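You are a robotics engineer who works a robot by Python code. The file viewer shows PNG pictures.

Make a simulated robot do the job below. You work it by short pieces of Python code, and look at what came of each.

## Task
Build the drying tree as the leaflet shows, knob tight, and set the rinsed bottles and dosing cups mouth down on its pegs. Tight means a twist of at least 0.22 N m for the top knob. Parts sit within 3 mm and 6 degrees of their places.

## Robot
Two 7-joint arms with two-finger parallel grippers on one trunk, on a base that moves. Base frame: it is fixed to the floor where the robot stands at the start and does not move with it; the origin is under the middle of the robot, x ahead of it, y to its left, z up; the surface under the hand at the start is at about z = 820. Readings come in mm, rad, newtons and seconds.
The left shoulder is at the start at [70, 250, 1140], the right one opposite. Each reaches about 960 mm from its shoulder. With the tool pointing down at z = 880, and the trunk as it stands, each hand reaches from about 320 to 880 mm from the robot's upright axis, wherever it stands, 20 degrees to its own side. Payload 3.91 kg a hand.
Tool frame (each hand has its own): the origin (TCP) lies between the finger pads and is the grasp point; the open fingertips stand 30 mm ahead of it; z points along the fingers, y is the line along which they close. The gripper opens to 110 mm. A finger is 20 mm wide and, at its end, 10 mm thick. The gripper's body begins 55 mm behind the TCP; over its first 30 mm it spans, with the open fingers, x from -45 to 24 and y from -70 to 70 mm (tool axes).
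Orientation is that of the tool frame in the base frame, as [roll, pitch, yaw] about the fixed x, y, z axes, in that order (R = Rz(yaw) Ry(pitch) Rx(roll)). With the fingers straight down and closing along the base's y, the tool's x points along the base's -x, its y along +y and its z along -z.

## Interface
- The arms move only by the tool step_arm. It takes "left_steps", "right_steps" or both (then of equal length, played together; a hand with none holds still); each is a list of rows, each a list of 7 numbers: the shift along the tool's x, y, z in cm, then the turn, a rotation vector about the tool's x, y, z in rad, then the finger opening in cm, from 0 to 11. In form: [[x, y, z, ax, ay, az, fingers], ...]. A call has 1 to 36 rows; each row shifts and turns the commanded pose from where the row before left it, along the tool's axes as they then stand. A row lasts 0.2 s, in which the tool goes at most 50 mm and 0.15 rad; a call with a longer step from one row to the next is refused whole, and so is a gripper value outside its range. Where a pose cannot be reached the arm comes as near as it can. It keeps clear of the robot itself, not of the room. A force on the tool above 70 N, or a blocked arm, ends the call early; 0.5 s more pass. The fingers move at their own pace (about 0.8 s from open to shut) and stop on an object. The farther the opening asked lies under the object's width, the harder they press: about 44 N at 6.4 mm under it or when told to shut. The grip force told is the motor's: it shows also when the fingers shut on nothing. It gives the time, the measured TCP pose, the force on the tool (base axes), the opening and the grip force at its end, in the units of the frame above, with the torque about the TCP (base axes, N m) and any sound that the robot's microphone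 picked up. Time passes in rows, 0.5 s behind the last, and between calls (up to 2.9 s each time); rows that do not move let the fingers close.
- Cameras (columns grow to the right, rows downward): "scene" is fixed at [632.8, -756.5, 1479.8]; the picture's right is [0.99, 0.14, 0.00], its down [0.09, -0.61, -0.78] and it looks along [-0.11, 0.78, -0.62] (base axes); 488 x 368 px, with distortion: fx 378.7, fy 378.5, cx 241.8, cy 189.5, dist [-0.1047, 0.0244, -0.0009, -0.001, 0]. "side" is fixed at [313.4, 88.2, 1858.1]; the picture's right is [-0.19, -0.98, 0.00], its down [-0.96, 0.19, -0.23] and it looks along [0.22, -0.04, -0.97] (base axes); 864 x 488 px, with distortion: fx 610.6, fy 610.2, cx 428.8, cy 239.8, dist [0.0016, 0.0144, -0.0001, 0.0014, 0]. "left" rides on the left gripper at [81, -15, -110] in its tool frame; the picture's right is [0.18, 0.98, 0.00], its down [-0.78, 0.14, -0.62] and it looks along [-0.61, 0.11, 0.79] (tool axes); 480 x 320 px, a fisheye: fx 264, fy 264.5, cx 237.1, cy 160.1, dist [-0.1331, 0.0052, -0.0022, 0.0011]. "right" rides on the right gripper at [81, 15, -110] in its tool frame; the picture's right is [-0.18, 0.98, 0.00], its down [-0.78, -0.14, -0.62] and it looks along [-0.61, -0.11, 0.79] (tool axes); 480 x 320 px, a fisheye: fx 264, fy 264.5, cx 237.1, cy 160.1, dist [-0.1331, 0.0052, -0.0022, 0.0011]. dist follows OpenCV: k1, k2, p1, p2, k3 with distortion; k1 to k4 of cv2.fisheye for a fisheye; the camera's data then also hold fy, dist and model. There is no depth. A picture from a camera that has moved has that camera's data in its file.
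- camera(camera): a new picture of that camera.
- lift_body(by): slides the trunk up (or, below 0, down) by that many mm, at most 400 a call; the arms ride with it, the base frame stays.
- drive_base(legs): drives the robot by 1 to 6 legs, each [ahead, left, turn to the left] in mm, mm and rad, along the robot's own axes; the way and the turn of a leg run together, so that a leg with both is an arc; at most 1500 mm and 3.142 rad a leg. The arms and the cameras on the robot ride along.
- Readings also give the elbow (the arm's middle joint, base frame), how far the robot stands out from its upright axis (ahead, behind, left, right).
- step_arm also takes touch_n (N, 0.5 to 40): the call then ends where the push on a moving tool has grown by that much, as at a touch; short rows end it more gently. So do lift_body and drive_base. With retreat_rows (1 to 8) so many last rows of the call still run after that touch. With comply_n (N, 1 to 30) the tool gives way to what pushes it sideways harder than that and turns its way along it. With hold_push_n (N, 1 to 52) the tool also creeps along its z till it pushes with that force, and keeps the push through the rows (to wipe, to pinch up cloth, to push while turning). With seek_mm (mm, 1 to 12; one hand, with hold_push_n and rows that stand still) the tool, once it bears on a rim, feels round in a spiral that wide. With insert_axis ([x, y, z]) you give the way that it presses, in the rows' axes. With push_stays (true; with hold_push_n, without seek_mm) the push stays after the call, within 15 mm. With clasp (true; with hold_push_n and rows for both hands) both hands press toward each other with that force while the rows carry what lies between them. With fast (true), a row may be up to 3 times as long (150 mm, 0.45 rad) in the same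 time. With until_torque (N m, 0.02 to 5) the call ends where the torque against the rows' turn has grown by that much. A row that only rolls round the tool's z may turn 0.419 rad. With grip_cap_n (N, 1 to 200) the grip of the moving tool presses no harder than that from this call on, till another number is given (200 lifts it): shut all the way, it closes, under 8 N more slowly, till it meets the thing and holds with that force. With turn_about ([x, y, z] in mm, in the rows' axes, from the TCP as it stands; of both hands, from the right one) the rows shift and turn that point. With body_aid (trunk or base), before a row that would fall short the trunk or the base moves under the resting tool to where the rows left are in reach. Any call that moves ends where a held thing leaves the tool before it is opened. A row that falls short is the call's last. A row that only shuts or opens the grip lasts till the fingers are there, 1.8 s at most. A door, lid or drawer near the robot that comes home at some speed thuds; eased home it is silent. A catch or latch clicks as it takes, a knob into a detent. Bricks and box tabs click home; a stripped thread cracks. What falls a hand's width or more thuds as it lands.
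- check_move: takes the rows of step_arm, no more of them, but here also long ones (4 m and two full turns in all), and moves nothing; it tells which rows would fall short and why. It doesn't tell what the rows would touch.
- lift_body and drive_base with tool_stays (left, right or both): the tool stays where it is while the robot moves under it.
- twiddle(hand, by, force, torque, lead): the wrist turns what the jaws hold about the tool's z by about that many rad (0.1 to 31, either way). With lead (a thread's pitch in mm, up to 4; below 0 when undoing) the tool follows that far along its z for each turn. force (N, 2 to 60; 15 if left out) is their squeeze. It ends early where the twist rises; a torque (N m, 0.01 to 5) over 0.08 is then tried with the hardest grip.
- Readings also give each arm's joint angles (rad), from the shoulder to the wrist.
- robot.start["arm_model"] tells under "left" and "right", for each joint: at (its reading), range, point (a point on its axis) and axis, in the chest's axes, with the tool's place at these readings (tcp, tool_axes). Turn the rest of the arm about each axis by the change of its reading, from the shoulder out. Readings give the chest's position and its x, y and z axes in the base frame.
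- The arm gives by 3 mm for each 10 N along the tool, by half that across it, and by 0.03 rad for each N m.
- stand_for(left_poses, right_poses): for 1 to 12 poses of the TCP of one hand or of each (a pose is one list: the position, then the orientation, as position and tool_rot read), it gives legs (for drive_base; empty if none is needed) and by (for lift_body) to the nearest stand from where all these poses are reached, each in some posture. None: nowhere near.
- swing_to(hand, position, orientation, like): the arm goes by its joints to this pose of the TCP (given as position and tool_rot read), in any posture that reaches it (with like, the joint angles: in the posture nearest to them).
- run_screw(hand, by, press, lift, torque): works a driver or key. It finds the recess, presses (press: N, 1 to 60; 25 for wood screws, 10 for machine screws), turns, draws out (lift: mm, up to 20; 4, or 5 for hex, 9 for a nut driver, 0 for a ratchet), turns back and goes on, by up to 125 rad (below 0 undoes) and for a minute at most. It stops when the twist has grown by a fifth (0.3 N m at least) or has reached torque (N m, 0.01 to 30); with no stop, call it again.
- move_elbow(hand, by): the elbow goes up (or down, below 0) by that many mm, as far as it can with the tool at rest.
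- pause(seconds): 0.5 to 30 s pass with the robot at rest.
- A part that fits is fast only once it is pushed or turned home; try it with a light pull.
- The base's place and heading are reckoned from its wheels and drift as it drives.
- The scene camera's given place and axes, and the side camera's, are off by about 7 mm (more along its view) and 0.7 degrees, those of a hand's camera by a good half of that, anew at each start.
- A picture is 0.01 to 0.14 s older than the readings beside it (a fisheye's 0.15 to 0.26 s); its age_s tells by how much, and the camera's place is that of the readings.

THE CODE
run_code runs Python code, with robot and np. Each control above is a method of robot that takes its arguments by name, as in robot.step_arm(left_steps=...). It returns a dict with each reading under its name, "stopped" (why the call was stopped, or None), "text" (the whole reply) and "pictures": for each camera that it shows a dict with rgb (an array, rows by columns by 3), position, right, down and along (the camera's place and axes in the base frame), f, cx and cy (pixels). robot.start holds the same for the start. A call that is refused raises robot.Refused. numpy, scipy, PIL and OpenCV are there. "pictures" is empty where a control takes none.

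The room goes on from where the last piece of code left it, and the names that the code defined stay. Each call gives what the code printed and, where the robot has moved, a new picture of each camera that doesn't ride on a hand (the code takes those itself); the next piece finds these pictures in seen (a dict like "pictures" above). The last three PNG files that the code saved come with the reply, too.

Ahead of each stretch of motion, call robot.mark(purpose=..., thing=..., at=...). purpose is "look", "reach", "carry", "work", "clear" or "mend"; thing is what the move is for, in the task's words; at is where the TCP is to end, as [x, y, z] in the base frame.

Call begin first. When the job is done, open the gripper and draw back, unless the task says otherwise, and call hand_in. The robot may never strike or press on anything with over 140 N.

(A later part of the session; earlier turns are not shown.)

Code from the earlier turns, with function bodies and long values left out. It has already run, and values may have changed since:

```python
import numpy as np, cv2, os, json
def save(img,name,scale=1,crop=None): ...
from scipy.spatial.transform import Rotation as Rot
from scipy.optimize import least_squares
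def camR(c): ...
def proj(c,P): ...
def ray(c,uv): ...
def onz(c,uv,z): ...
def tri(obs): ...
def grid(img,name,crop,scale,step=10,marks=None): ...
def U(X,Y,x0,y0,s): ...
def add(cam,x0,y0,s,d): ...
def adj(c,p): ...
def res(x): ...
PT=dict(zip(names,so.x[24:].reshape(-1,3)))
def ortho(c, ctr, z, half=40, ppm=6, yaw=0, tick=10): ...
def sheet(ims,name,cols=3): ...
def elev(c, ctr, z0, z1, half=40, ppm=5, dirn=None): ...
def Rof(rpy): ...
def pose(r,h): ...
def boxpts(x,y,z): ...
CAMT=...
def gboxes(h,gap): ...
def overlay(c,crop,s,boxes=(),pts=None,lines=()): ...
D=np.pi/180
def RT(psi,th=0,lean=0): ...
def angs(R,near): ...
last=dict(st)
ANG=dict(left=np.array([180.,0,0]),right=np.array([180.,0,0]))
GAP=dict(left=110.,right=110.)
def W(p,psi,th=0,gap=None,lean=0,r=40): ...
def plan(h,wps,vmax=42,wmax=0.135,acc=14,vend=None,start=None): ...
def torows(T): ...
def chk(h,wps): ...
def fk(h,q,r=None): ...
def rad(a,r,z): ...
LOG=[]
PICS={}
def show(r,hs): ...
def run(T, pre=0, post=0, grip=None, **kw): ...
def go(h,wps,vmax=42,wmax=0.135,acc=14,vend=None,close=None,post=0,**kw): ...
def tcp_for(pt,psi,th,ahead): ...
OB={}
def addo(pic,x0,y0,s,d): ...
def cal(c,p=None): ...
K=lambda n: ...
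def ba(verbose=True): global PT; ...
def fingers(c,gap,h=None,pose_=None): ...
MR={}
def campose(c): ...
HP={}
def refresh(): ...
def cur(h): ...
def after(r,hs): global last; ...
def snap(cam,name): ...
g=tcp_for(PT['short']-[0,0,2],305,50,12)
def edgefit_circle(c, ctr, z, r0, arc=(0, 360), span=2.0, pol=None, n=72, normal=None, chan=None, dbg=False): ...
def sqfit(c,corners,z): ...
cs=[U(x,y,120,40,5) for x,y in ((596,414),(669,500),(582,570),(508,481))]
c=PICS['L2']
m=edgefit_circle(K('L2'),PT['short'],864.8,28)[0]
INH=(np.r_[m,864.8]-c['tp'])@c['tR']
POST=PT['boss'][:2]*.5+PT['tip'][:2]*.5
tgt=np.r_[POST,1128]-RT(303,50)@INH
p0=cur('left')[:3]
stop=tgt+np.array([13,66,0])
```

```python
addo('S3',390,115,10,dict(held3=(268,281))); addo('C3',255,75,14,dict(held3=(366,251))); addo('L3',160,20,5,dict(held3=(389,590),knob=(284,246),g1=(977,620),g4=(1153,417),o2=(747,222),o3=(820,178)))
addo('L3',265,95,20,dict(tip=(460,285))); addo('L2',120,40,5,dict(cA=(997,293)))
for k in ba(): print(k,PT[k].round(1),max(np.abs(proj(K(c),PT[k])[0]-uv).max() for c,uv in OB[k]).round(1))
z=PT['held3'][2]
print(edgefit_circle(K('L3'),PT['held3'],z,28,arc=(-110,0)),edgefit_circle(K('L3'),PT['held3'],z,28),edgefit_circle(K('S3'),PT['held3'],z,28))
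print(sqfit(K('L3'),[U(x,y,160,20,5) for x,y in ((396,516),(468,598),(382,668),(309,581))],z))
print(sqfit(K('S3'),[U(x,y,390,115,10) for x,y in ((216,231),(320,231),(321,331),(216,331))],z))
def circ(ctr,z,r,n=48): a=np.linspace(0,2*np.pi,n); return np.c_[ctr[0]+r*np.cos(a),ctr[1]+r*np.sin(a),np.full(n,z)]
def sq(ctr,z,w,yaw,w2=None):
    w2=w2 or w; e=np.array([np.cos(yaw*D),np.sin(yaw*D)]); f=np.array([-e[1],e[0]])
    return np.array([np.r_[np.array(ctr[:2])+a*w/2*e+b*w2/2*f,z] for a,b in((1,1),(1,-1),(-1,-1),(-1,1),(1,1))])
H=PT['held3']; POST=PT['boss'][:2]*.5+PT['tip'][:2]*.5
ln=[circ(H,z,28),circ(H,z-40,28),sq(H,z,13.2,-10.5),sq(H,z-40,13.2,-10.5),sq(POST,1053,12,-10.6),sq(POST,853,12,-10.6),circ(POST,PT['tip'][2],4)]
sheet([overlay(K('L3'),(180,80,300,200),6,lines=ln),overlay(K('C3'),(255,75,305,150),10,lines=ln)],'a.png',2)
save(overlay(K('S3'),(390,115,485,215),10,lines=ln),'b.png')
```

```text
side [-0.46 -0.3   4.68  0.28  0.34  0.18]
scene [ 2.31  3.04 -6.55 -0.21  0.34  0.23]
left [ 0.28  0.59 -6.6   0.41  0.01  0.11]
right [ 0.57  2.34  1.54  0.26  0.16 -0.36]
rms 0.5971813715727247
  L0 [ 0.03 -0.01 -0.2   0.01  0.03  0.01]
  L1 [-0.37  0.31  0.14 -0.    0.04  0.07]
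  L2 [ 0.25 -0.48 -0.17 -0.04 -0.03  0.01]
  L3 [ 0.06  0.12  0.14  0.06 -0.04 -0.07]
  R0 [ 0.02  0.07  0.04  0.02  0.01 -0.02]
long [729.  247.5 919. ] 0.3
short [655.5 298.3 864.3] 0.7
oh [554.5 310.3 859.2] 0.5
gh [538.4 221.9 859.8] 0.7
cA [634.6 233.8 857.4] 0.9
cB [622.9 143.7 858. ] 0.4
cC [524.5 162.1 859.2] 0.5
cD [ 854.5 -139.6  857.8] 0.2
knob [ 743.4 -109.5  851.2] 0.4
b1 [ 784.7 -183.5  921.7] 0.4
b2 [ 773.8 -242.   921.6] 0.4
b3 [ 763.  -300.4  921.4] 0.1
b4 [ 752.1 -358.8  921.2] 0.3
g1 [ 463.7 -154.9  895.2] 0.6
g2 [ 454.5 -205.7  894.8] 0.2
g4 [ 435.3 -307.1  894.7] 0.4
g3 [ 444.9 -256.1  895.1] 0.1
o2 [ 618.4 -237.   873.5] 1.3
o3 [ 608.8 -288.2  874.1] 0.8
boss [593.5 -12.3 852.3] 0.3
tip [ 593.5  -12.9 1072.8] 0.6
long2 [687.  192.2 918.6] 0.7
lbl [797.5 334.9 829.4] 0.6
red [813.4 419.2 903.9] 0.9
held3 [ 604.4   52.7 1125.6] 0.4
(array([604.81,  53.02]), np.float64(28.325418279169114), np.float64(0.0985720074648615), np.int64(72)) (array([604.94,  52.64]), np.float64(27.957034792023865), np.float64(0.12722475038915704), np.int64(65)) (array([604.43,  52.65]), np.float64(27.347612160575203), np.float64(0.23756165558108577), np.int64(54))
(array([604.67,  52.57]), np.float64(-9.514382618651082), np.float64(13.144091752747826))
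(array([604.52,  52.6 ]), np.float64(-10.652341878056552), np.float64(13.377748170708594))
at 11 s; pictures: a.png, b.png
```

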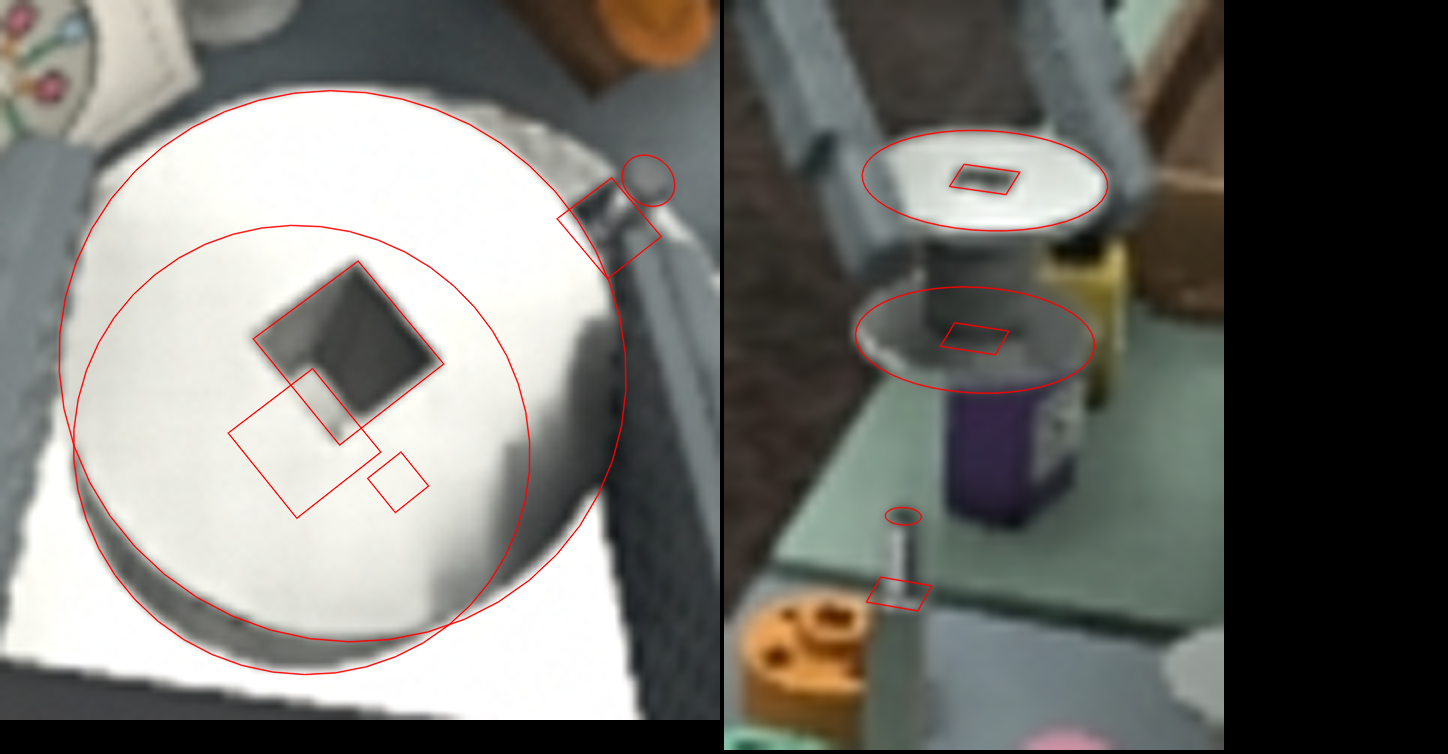

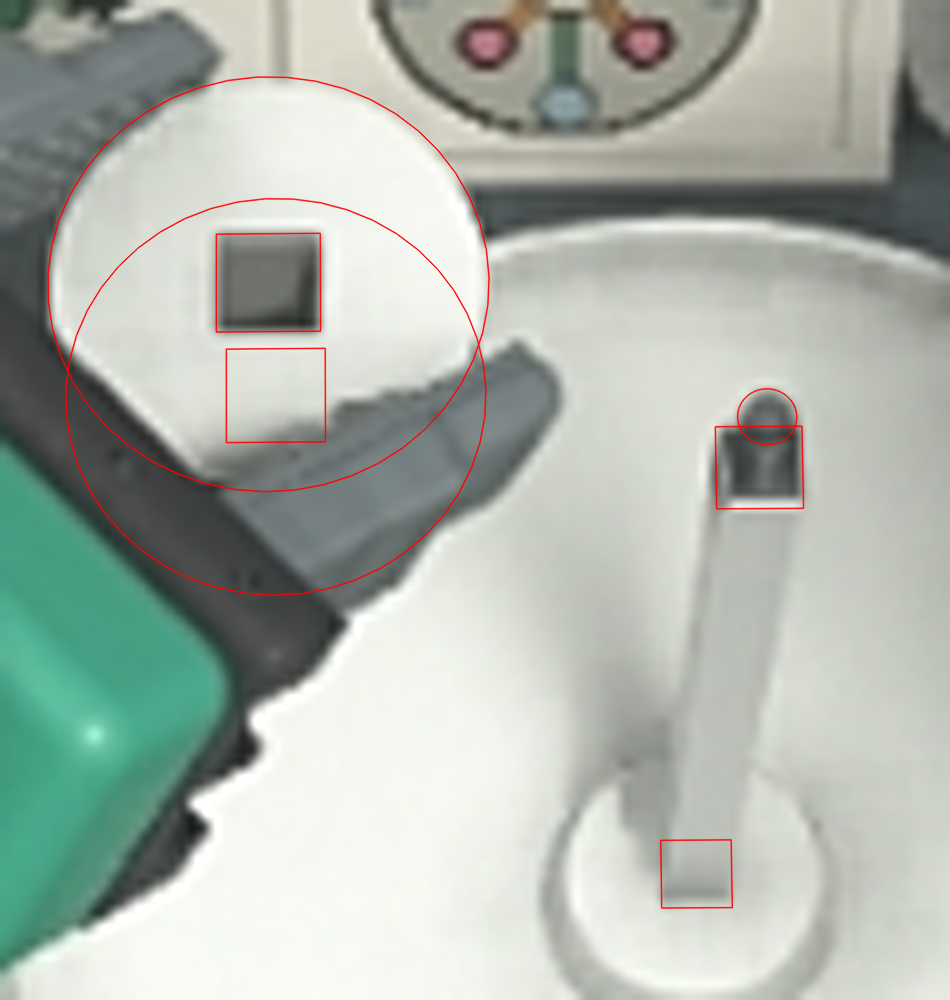

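```python
c=PICS['L3']; H=np.array([604.7,52.7,1125.6]); INH=(H-c['tp'])@c['tR']; print(INH)
POST=np.array([593.5,-12.7])
tgt=np.r_[POST,1117]-RT(302.5,50)@INH
r=go('left',[W(tgt+[0,0,8],302.5,50,r=12),W(tgt,302.5,50)],vmax=25,acc=7)
def look_held(n,hgt=40,rr=28,yaw=-10.6):
    c=snap('left','L%d'%n); snap('side','S%d'%n); snap('scene','C%d'%n)
    H=c['tp']+c['tR']@INH; z=H[2]; print('held',H,'off',H[:2]-POST)
    ln=[circ(H,z,rr),circ(H,z-hgt,rr),sq(H,z,13.2,yaw)]
    u=proj(K('C%d'%n),H)[0].astype(int); v=proj(K('S%d'%n),H)[0].astype(int)
    sheet([overlay(K('L%d'%n),(180,80,300,200),5,lines=ln),overlay(K('C%d'%n),(u[0]-25,u[1]-15,u[0]+25,u[1]+45),10,lines=ln),overlay(K('S%d'%n),(v[0]-30,v[1]-30,v[0]+30,v[1]+45),8,lines=ln)],'a.png',3)
    return H
H=look_held(4)
print(edgefit_circle(K('S4'),H,H[2],28))
```

```text
[ 1.46 -0.47 11.87]
rows 6
left p [ 589.62   -4.21 1123.79] ang [302.01  49.99   0.27] gap 53.1 grip 27.9 F [-0.3, 0.1, 0.0] T [-0.01, 0.01, -0.04] q [ 1.93  0.63 -1.7   1.94 -1.61  0.73  0.44] elb [387.1, 468.4, 1250.6]
t 13.1 stopped: None ["left joints allow a turn about the tool's z of: [3.316, -2.443]"]
 err [ 1.9   0.28  0.28 -0.49 -0.01  0.27]
held [ 595.38  -12.43 1117.28] off [1.88 0.27]
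(array([594.64, -13.17]), np.float64(27.42174025973454), np.float64(0.17349130919574662), np.int64(49))
at 13 s; pictures: scene, side, a.png
```

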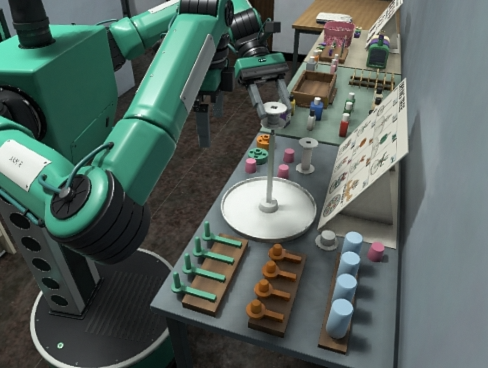

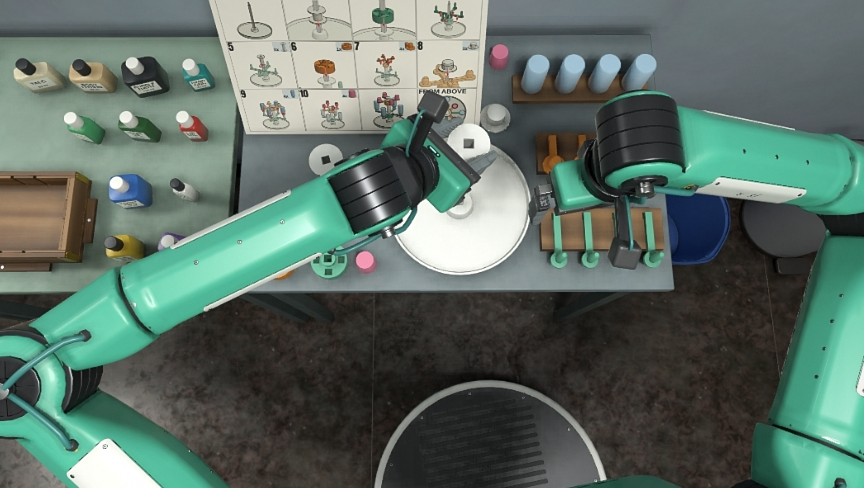

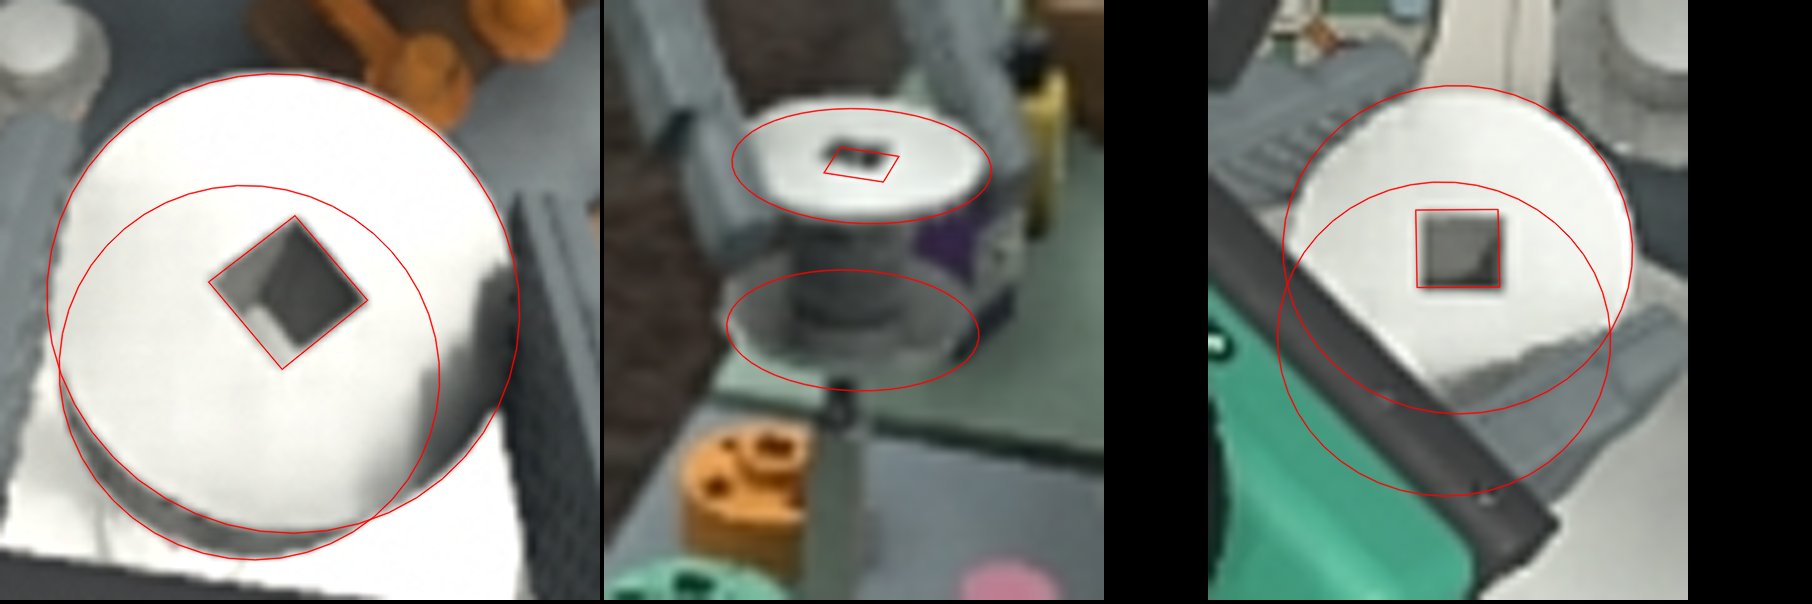

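```python
u=proj(K('C4'),H)[0].astype(int); v=proj(K('S4'),H)[0].astype(int)
Hm=tri([(K('C4'),U(251,155,u[0]-25,u[1]-15,10)),(K('S4'),U(253,253,v[0]-30,v[1]-30,8))]); print(Hm)
def rel(h,d,**kw):
    c=cur(h); return go(h,[W(c[:3]+np.array(d,float),c[3],c[4],lean=c[5])],**kw)
d=POST-Hm[0][:2]; c=cur('left')
r=go('left',[W(c[:3]+[d[0],d[1],-6],c[3],c[4],lean=c[5],r=3),W(c[:3]+[d[0],d[1],-45],c[3],c[4],lean=c[5])],vmax=5,wmax=.05,touch_n=4)
H=look_held(5)
```

```text
(array([ 593.81,  -12.56, 1119.31]), [array([-0.1,  0. ]), array([-0. , -0.1])])
rows 10
left p [ 588.27   -4.73 1078.86] ang [301.97  50.11   0.29] gap 53.1 grip 27.8 F [-0.4, -1.7, -0.2] T [-0.06, 0.01, 0.02] q [ 1.88  0.63 -1.75  1.97 -1.72  0.67  0.5 ] elb [392.7, 471.3, 1234.0]
t 15.4 stopped: None ["left joints allow a turn about the tool's z of: [3.491, -2.618]"]
 err [-1.03 -0.38  0.07 -0.04  0.12  0.02]
held [ 594.04  -12.97 1072.37] off [ 0.54 -0.27]
at 15 s; pictures: scene, side, a.png
```

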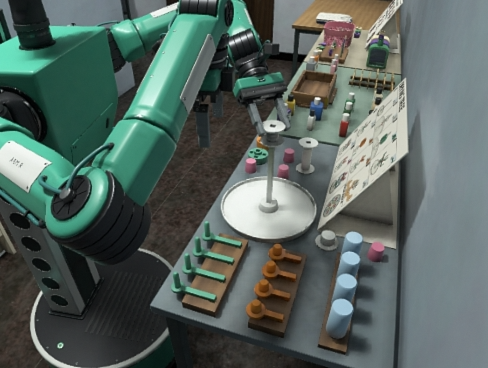

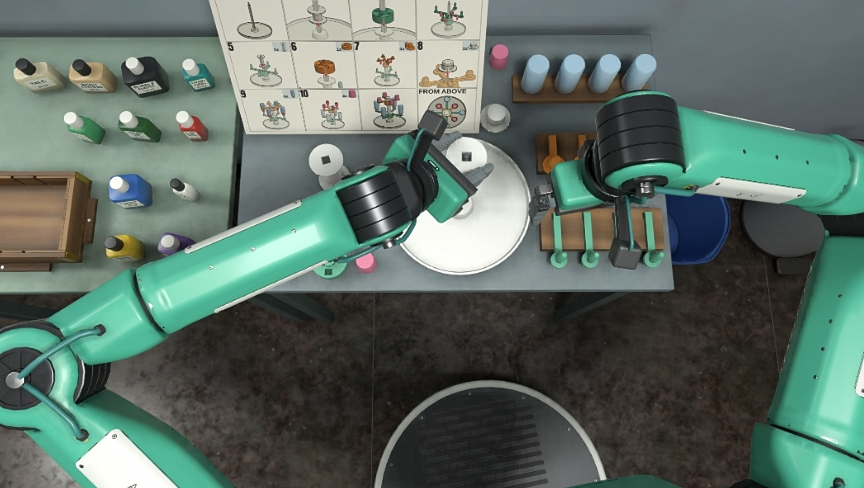

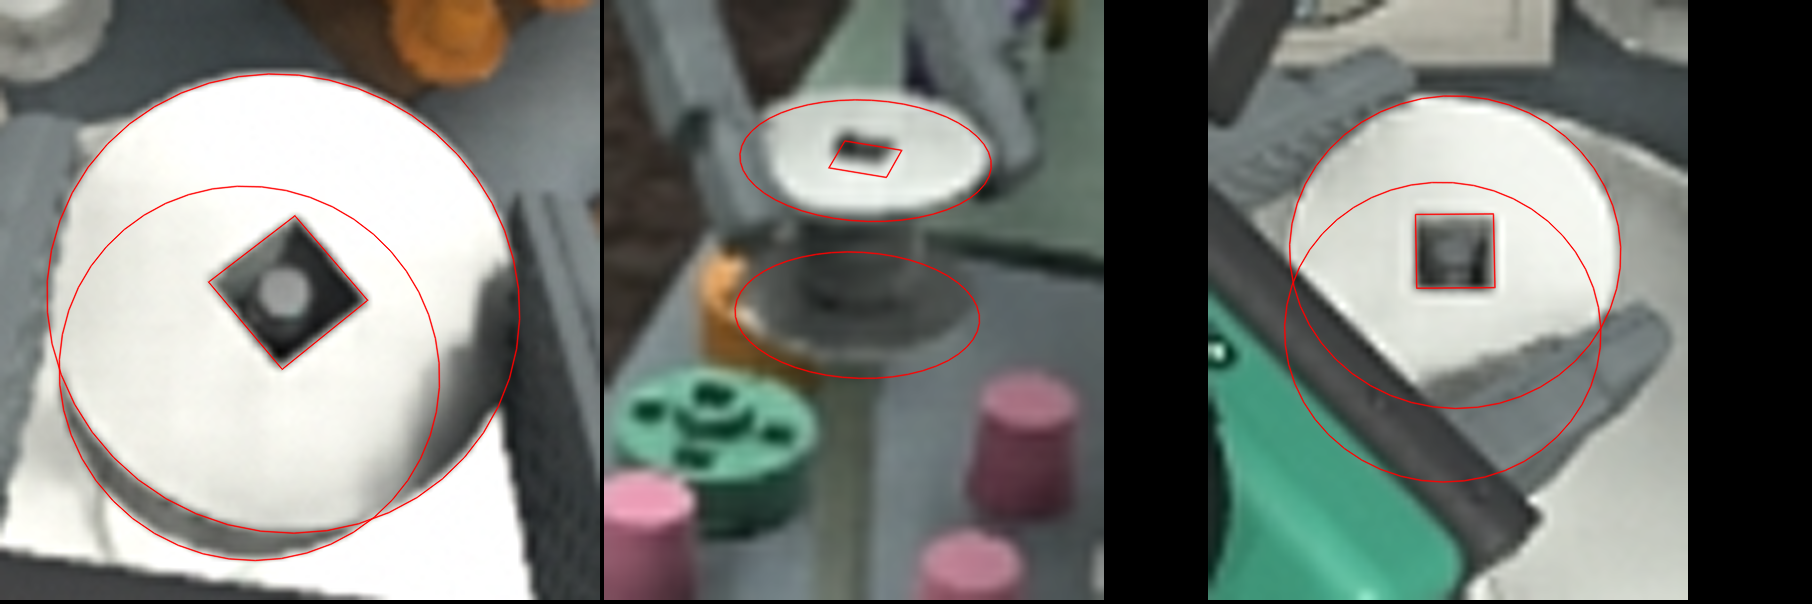

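```python
r=rel('left',[0.3,0,-187],vmax=7,wmax=.05,acc=20,touch_n=7)
H=look_held(6)
```

```text
rows 27
left p [587.89  -5.45 899.78] ang [301.99  49.97   0.28] gap 53.1 grip 28.1 F [-0.5, 0.1, 0.5] T [-0.01, 0.0, 0.0] q [ 1.53  0.61 -1.82  1.94 -2.23  0.55  0.68] elb [409.7, 461.7, 1114.6]
t 23.6 stopped: stopped in row 27 (left hand): the force on the tool changed by as much as was asked; the commanded pose now lies on the row's line, as far along as the tool got ["left joints allow a turn about the tool's z of: [4.538, -3.491]", "stopped in row 27 (left hand): the force on the tool changed by as much as was asked; the commanded pose now lies on the row's line, as far along as the tool got"]
 err [-0.68 -0.72  7.92  0.02 -0.15 -0.01]
held [593.65 -13.67 893.26] off [ 0.15 -0.97]
at 24 s; pictures: scene, side, a.png
```

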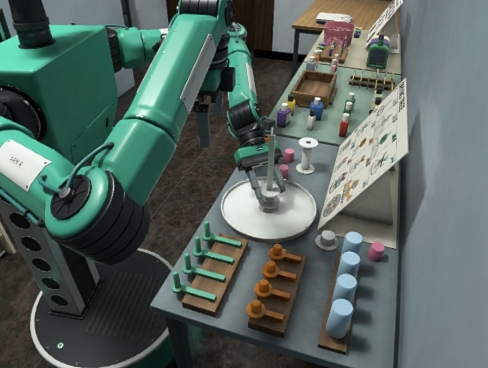

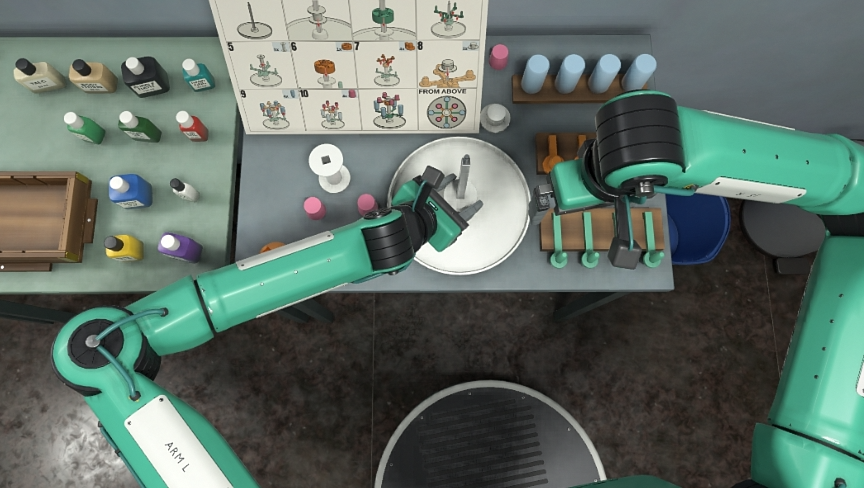

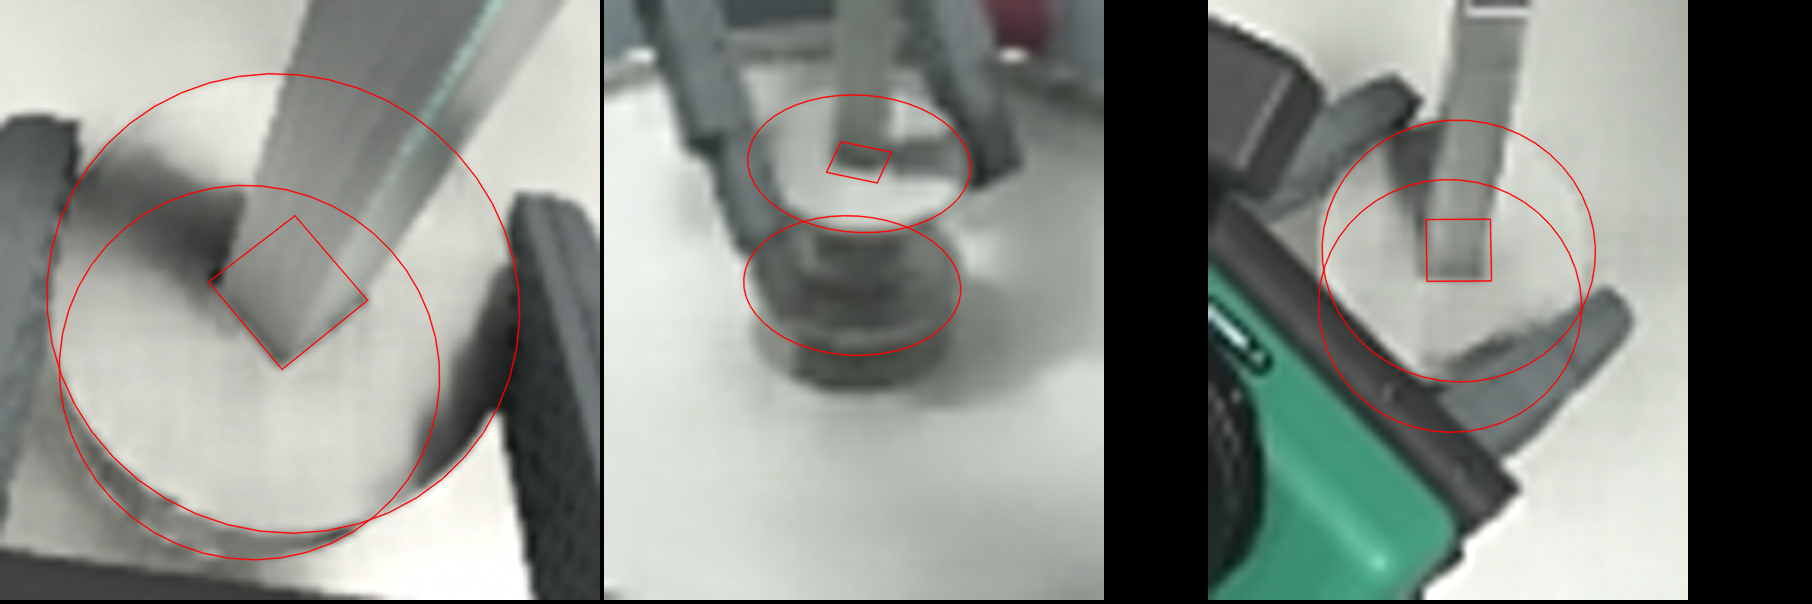

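```python
def opn(h,gap,n=1):
    r=robot.step_arm(**{h+'_steps':[[0,0,0,0,0,0,gap/10]]*n}); GAP[h]=gap; return after(r,[h])
def go2(h,wps,open_to=None,vmax=42,wmax=0.135,acc=14,vend=None,close=None,post=0,**kw):
    # open first (one row), then move, in one call
    if open_to is None: return go(h,wps,vmax,wmax,acc,vend,close,post,**kw)
    s=cur(h); s0=s.copy(); s[6]=open_to; T=plan(h,wps,vmax,wmax,acc,vend,start=s)
    return run({h:np.vstack([s0,T])},post=post,grip=None if close is None else {h:close},**kw)
c=cur('left'); zt=RT(302,50)[:,2]
g=tcp_for([PT['gh'][0],PT['gh'][1],847],302,50,13); hov=g+[-5,8,50]
robot.mark(purpose='clear',thing='short spacer',at=list(c[:3]-zt*60))
r=go2('left',[W(c[:3]-zt*65,302,50,74,r=35),W(hov+[0,-10,25],302,50,74,r=40),W(hov,302,50,74)],open_to=72)
snap('left','L7'); snap('side','S7'); snap('scene','C7')
save(overlay(K('L7'),(140,40,380,210),5,pts=[PT['gh'],PT['cC'],PT['cB'],PT['cA']]),'a.png')
```

```text
rows 11
left p [530.49 238.37 903.75] ang [302.21  49.95  -0.24] gap 73.6 grip 0.1 F [-0.4, 1.3, -0.8] T [-0.02, 0.0, -0.01] q [ 1.73  1.24 -2.07  2.13 -1.48  0.39 -0.28] elb [212.3, 623.5, 1148.4]
t 27.1 stopped: None ["left joints allow a turn about the tool's z of: [2.618, -3.491]"]
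 err [ 2.4  -0.03 -1.6   0.21 -0.05 -0.24]
at 27 s; pictures: scene, side, a.png
```

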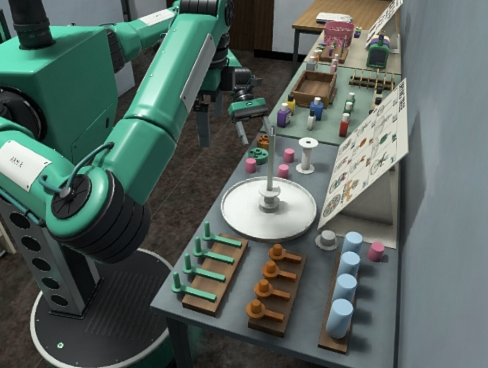

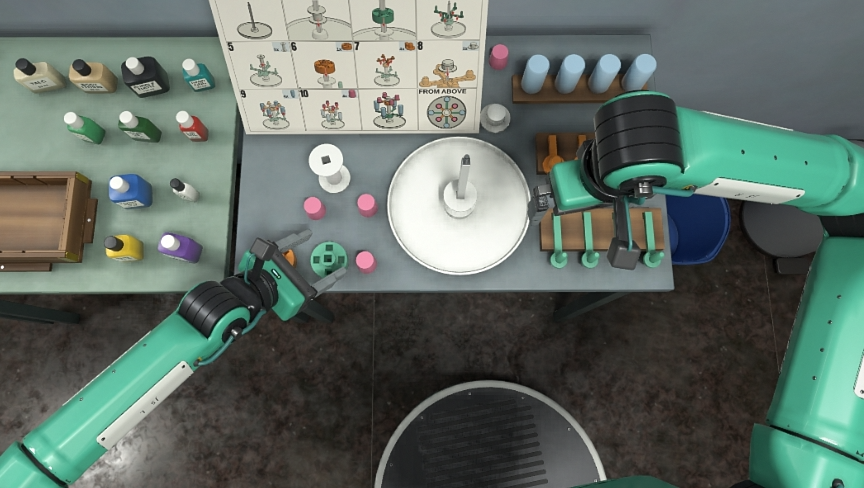

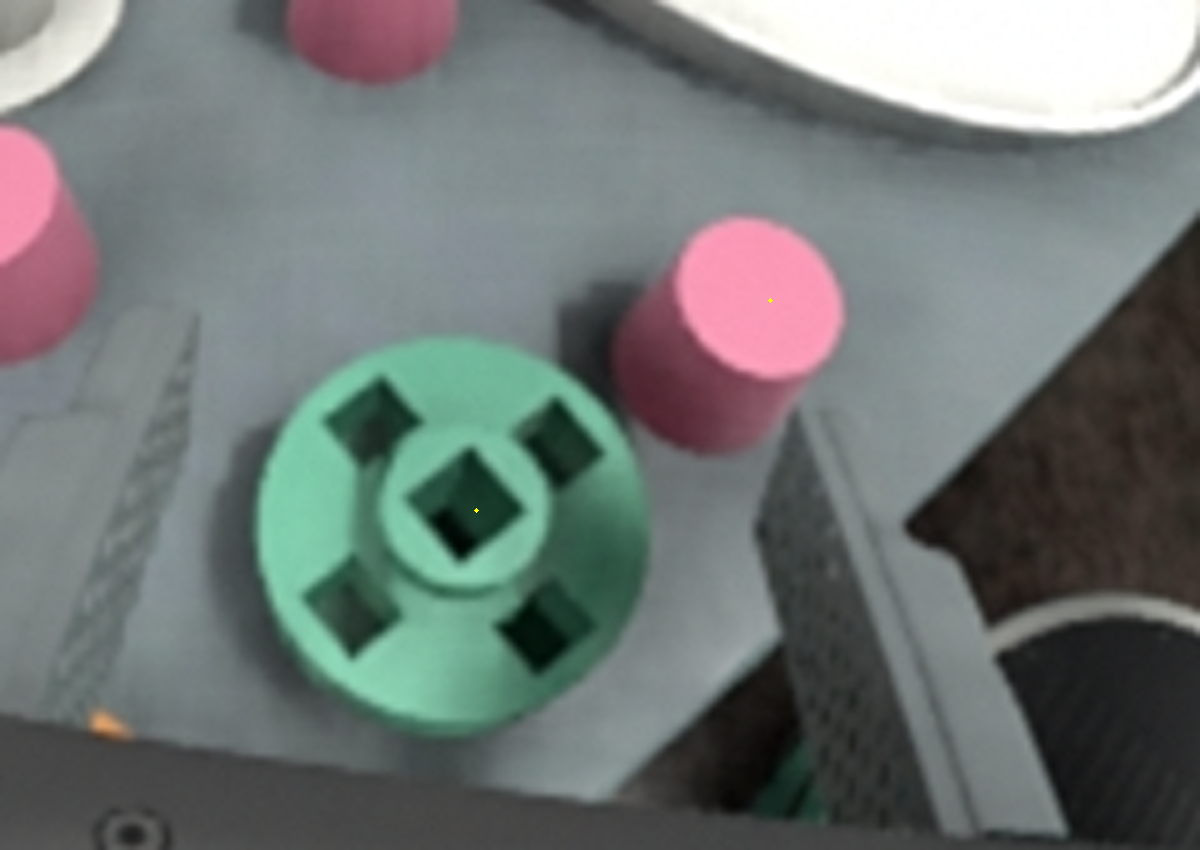

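```python
c=K('L7'); u=lambda x,y:U(x,y,140,40,5)
m,a,w=sqfit(c,[u(472,443),u(528,509),u(461,564),u(404,500)],859.8); print(m,a,w)
socks=[[(383,374),(421,421),(367,466),(324,421)],[(559,394),(604,452),(560,490),(513,436)],[(552,578),(594,626),(539,677),(495,627)],[(354,556),(401,611),(352,661),(303,603)]]
for z in (850,852):
    cs=np.array([onz(c,[u(*p) for p in s],z)[:,:2].mean(0) for s in socks]); d=cs-cs.mean(0)
    print(z,cs.mean(0),np.linalg.norm(d,axis=1),np.arctan2(d[:,1],d[:,0])/D,edgefit_circle(c,m,z,30))
P=onz(c,[u(*p) for p in socks[3]],851); print(np.linalg.norm(P-np.roll(P,1,0),axis=1))
g=tcp_for([m[0],m[1],848],302,50,13)
robot.mark(purpose='reach',thing='green hub',at=list(g))
r=go('left',[W(g+[-1,1,20],302,50,72,r=15),W(g,302,50,72)],vmax=25,acc=8,close=48,grip_cap_n=35)
snap('left','L8'); save(overlay(K('L8'),(140,40,380,210),5),'a.png')
```

```text
[540.04 222.04] -9.632861199396853 12.88992708350248
850 [539.89 222.28] [20.7  20.76 20.61 20.85] [ -11.31 -100.7   168.93   79.54] (array([540.13, 222.52]), np.float64(30.365431181988914), np.float64(0.10626467408386908), np.int64(70))
852 [539.74 222.83] [20.49 20.54 20.4  20.63] [ -11.31 -100.7   168.93   79.54] (array([539.99, 223.07]), np.float64(30.045187320583526), np.float64(0.13158245654958733), np.int64(70))
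[10.45 10.85 10.48 11.28]
rows 6
left p [533.32 228.33 857.87] ang [302.07  50.15  -0.26] gap 60.9 grip 33.6 F [0.6, 0.4, 1.1] T [-0.02, 0.02, -0.02] q [ 1.64  1.17 -2.12  2.08 -1.6   0.27 -0.23] elb [238.2, 611.8, 1137.4]
t 29.1 stopped: None ["left joints allow a turn about the tool's z of: [2.967, -3.142]"]
 err [-1.45 -2.15  1.52  0.07  0.15 -0.26]
at 29 s; pictures: scene, side, a.png
```

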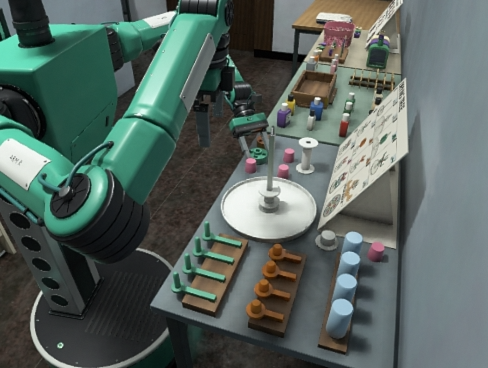

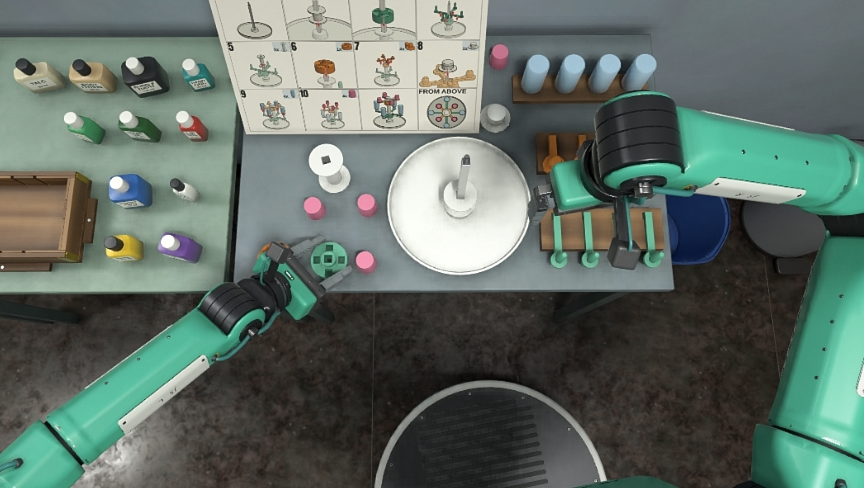

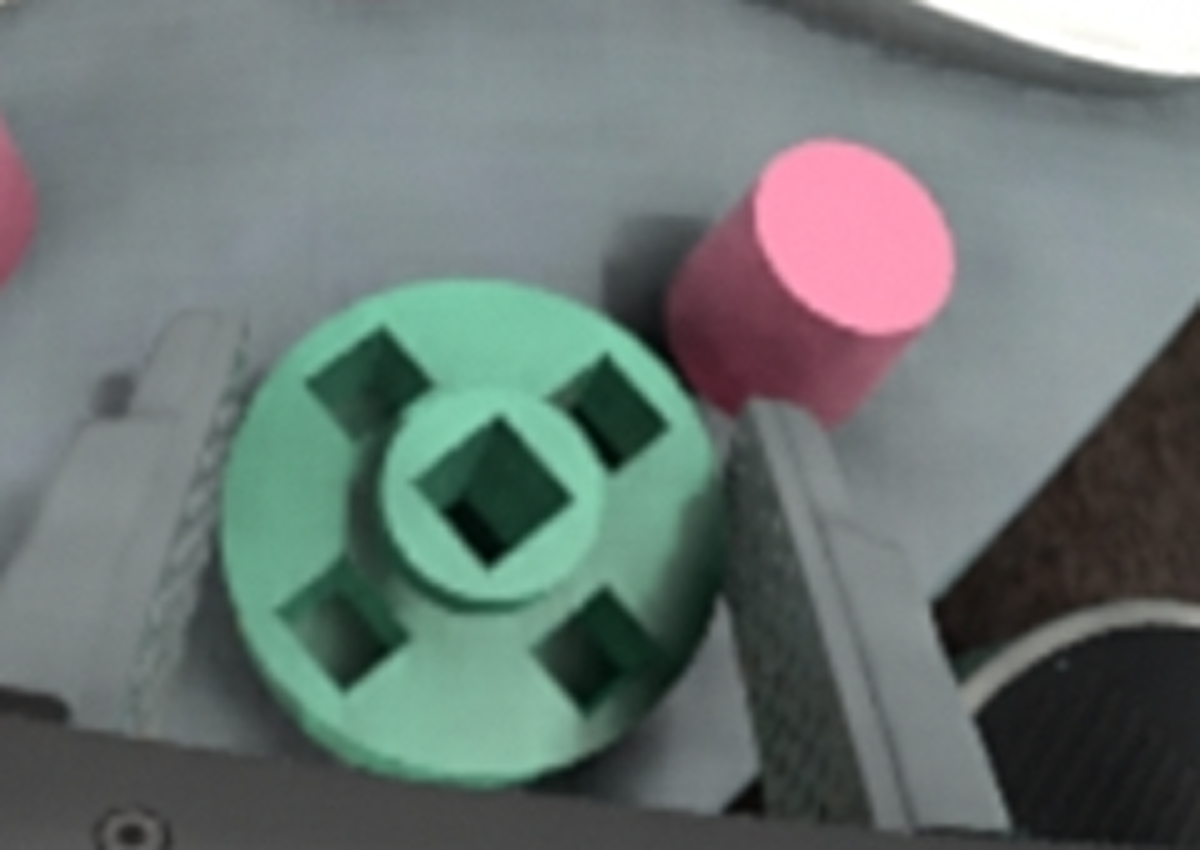

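```python
def setpose(c,p,R):
    h=c['cam']; c['raw']=(c['tp'],c['tR']); c['tp'],c['tR']=p,R; c['position']=p+R@CAMT[h][0]; c['right'],c['down'],c['along']=MR[h]@R.T
def refresh(pred=None):
    for h in ('left','right'):
        c=dict(robot.camera(camera=h)['pictures'][h]); c['cam']=h; c['tp'],c['tR']=campose(c); c['rp']=np.array(last[h+'_position'])
        if pred and pred.get(h) is not None and np.linalg.norm(pred[h][0]-c['tp'])<4.5:
            setpose(c,.5*(pred[h][0]+c['tp']),Rot.from_matrix([pred[h][1],c['tR']]).mean().as_matrix())
        HP[h]=c
def after(r,hs,pred=None):
    global last
    last={**last,**{k:v for k,v in r.items() if k!='pictures'}}; LOG.append(last); refresh(pred)
    for h in ('left','right'): ANG[h]=cur(h)[3:6]
    show(last,hs); return r
def show(r,hs):
    for h in hs:
        c=cur(h); print(h,'p',c[:3],'(read',r[h+'_position'],') ang',c[3:6],'gap',r[h+'_finger_gap'],'grip',r[h+'_gripper_force'],'F',r[h+'_contact_force'],'T',r[h+'_torque'],'q',np.array(r[h+'_joint angles']),'elb',r[h+'_elbow'])
    extra=[l for l in r['text'].split('\n') if not any(l.startswith(k) for k in ('left_','right_','clock','trunk','robot x','stands','chest','left joints','right joints'))]
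    print('t',r.get('clock'),extra)
def run(T,post=0,grip=None,**kw):
    rows={h:torows(t) for h,t in T.items()}
    n=max(len(x) for x in rows.values())+post
    for h in rows:
        g=rows[h][-1][6]; rows[h]+=[[0,0,0,0,0,0,g]]*(n-len(rows[h]))
        if grip is not None: rows[h]+=[[0,0,0,0,0,0,grip[h]/10 if h in grip else g]]
    r=robot.step_arm(**{h+'_steps':x for h,x in rows.items()},**kw)
    pred={h:(HP[h]['tp'],HP[h]['tR']) for h in HP}
    for h in T:
        GAP[h]=rows[h][-1][6]*10; ANG[h]=T[h][-1][3:6]; pred[h]=None if r['stopped'] else (T[h][-1][:3],RT(*T[h][-1][3:6]))
    print('rows',len(list(rows.values())[0])); after(r,list(T),pred)
    for h in T: print(' err',(cur(h)-T[h][-1])[:6])
    return r
c=K('L8')
m,a,w=sqfit(c,[u(500,413),u(575,496),u(489,571),u(413,482)],859.8); print(m,a,w)
socks=[[(385,324),(435,383),(360,443),(305,382)],[(607,352),(671,424),(613,474),(548,398)],[(605,585),(660,652),(586,716),(531,652)],[(343,557),(411,637),(344,693),(275,611)]]
cs=np.array([onz(c,[u(*p) for p in s],851)[:,:2].mean(0) for s in socks]); d=cs-cs.mean(0); print(cs.mean(0),np.linalg.norm(d,axis=1),np.arctan2(d[:,1],d[:,0])/D,edgefit_circle(c,m,851,30))
INH=(np.r_[m,859.8]-c['tp'])@c['tR']; print(INH)
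psi=cur('left')[3]+(-10.4-(-10.5))
tgt=np.r_[POST,1116]-RT(psi,50)@INH; p0=cur('left')[:3]
robot.mark(purpose='carry',thing='green hub',at=list(tgt-[0,0,187]))
r=go('left',[W(p0+[0,0,110],psi,50,r=70),W(tgt+[-22,95,14],psi,50,r=50),W(tgt+[0,0,14],psi,50,r=14),W(tgt,psi,50)],vend=7)
H=look_held(9,36,12)
```

```text
[537.92 222.15] -9.69060061249348 12.736615513422667
[537.88 222.58] [20.47 20.58 20.58 20.6 ] [ -11.29 -100.63  168.77   79.09] (array([537.96, 222.66]), np.float64(30.096465628600143), np.float64(0.11566115208892391), np.int64(68))
[ 6.4  -0.64  4.66]
rows 15
left p [ 588.51   -6.45 1113.99] (read [590.1, -5.9, 1113.1] ) ang [302.24  50.08   0.15] gap 60.9 grip 33.3 F [-0.7, 0.7, 0.0] T [0.03, 0.0, 0.0] q [ 2.04  0.6  -1.87  1.95 -1.59  0.59  0.47] elb [375.1, 461.3, 1288.1]
t 33.1 []
 err [-0.36  0.08 -0.11  0.08  0.08  0.15]
held [ 593.16  -12.6  1115.9 ] off [-0.34  0.1 ]
at 33 s; pictures: scene, side, a.png
```

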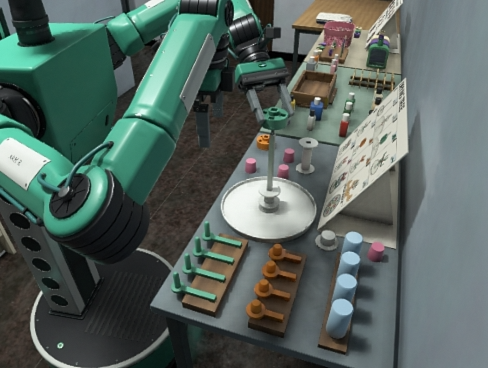

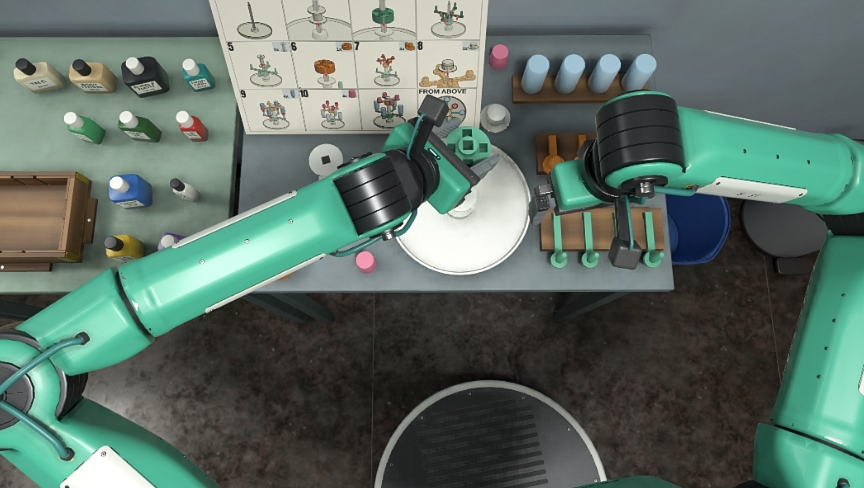

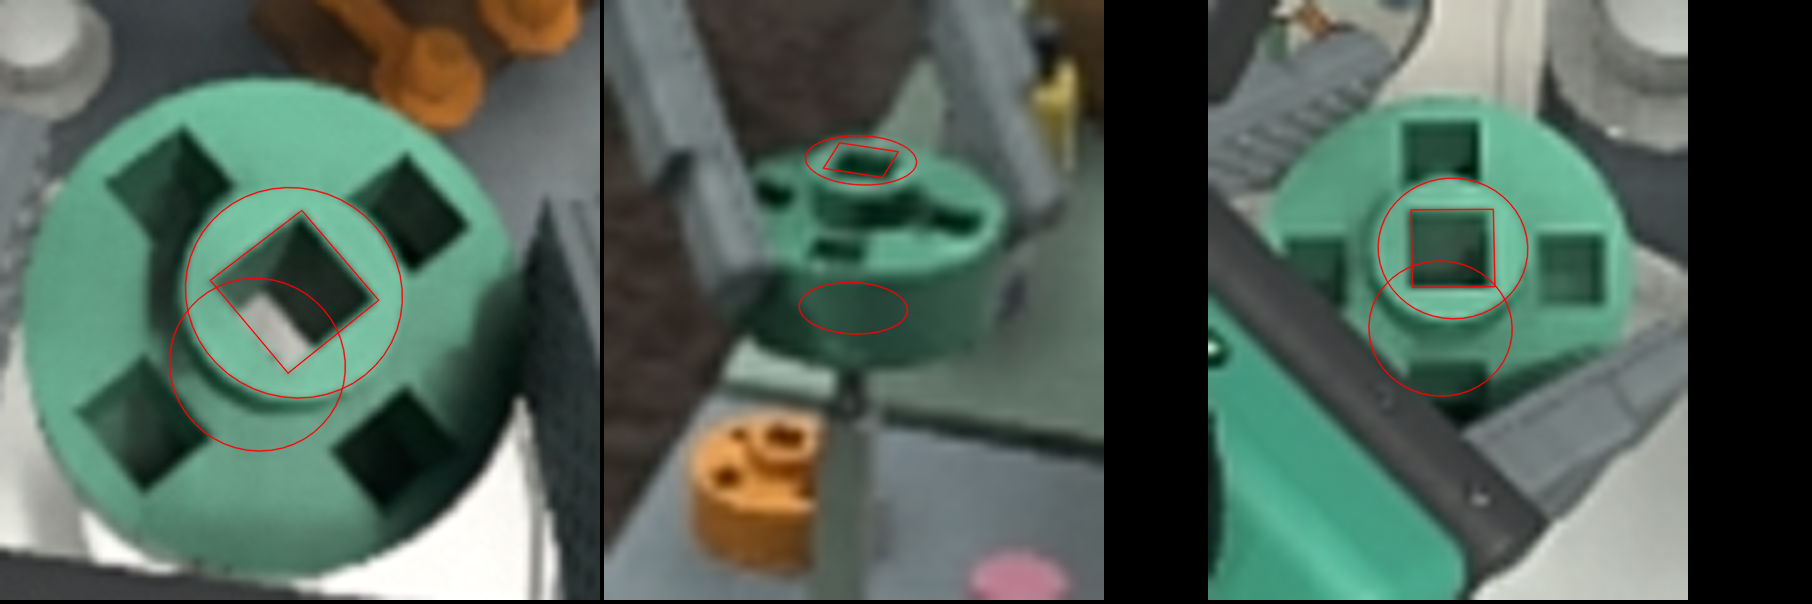

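```python
def fixed_tri(n,H,cxy,sxy):
    u=proj(K('C%d'%n),H)[0].astype(int); v=proj(K('S%d'%n),H)[0].astype(int)
    o=tri([(K('C%d'%n),U(cxy[0]-604,cxy[1],u[0]-25,u[1]-15,10)),(K('S%d'%n),U(sxy[0]-1208,sxy[1],v[0]-30,v[1]-30,8))]); print(o); return o[0]
Hm=fixed_tri(9,H,(865,164),(1450,249))
d=POST-(.6*Hm[:2]+.4*H[:2]); print(d); c=cur('left')
r=go('left',[W(c[:3]+[d[0],d[1],-5],c[3],c[4],lean=c[5],r=3),W(c[:3]+[d[0],d[1],-194],c[3],c[4],lean=c[5])],vmax=7,wmax=.05,acc=10,touch_n=6)
H=look_held(10,36,12)
```

```text
(array([ 593.85,  -12.29, 1114.62]), [array([-0.1,  0. ]), array([-0.1, -0.2])])
[-0.08 -0.29]
rows 29
left p [588.87  -4.81 985.79] (read [588.9, -5.0, 987.0] ) ang [302.32  50.17  -0.28] gap 60.9 grip 33.3 F [0.4, -5.6, 1.0] T [-0.11, 0.01, -0.05] q [ 1.81  0.59 -1.94  1.98 -2.02  0.49  0.7 ] elb [403.3, 459.0, 1214.2]
t 39.0 ["stopped in row 20 (left hand): the force on the tool changed by as much as was asked; the commanded pose now lies on the row's line, as far along as the tool got"]
 err [ 0.44  1.92 65.81  0.08  0.1  -0.43]
held [593.5  -10.98 987.72] off [-0.    1.72]
at 39 s; pictures: scene, side, a.png
```

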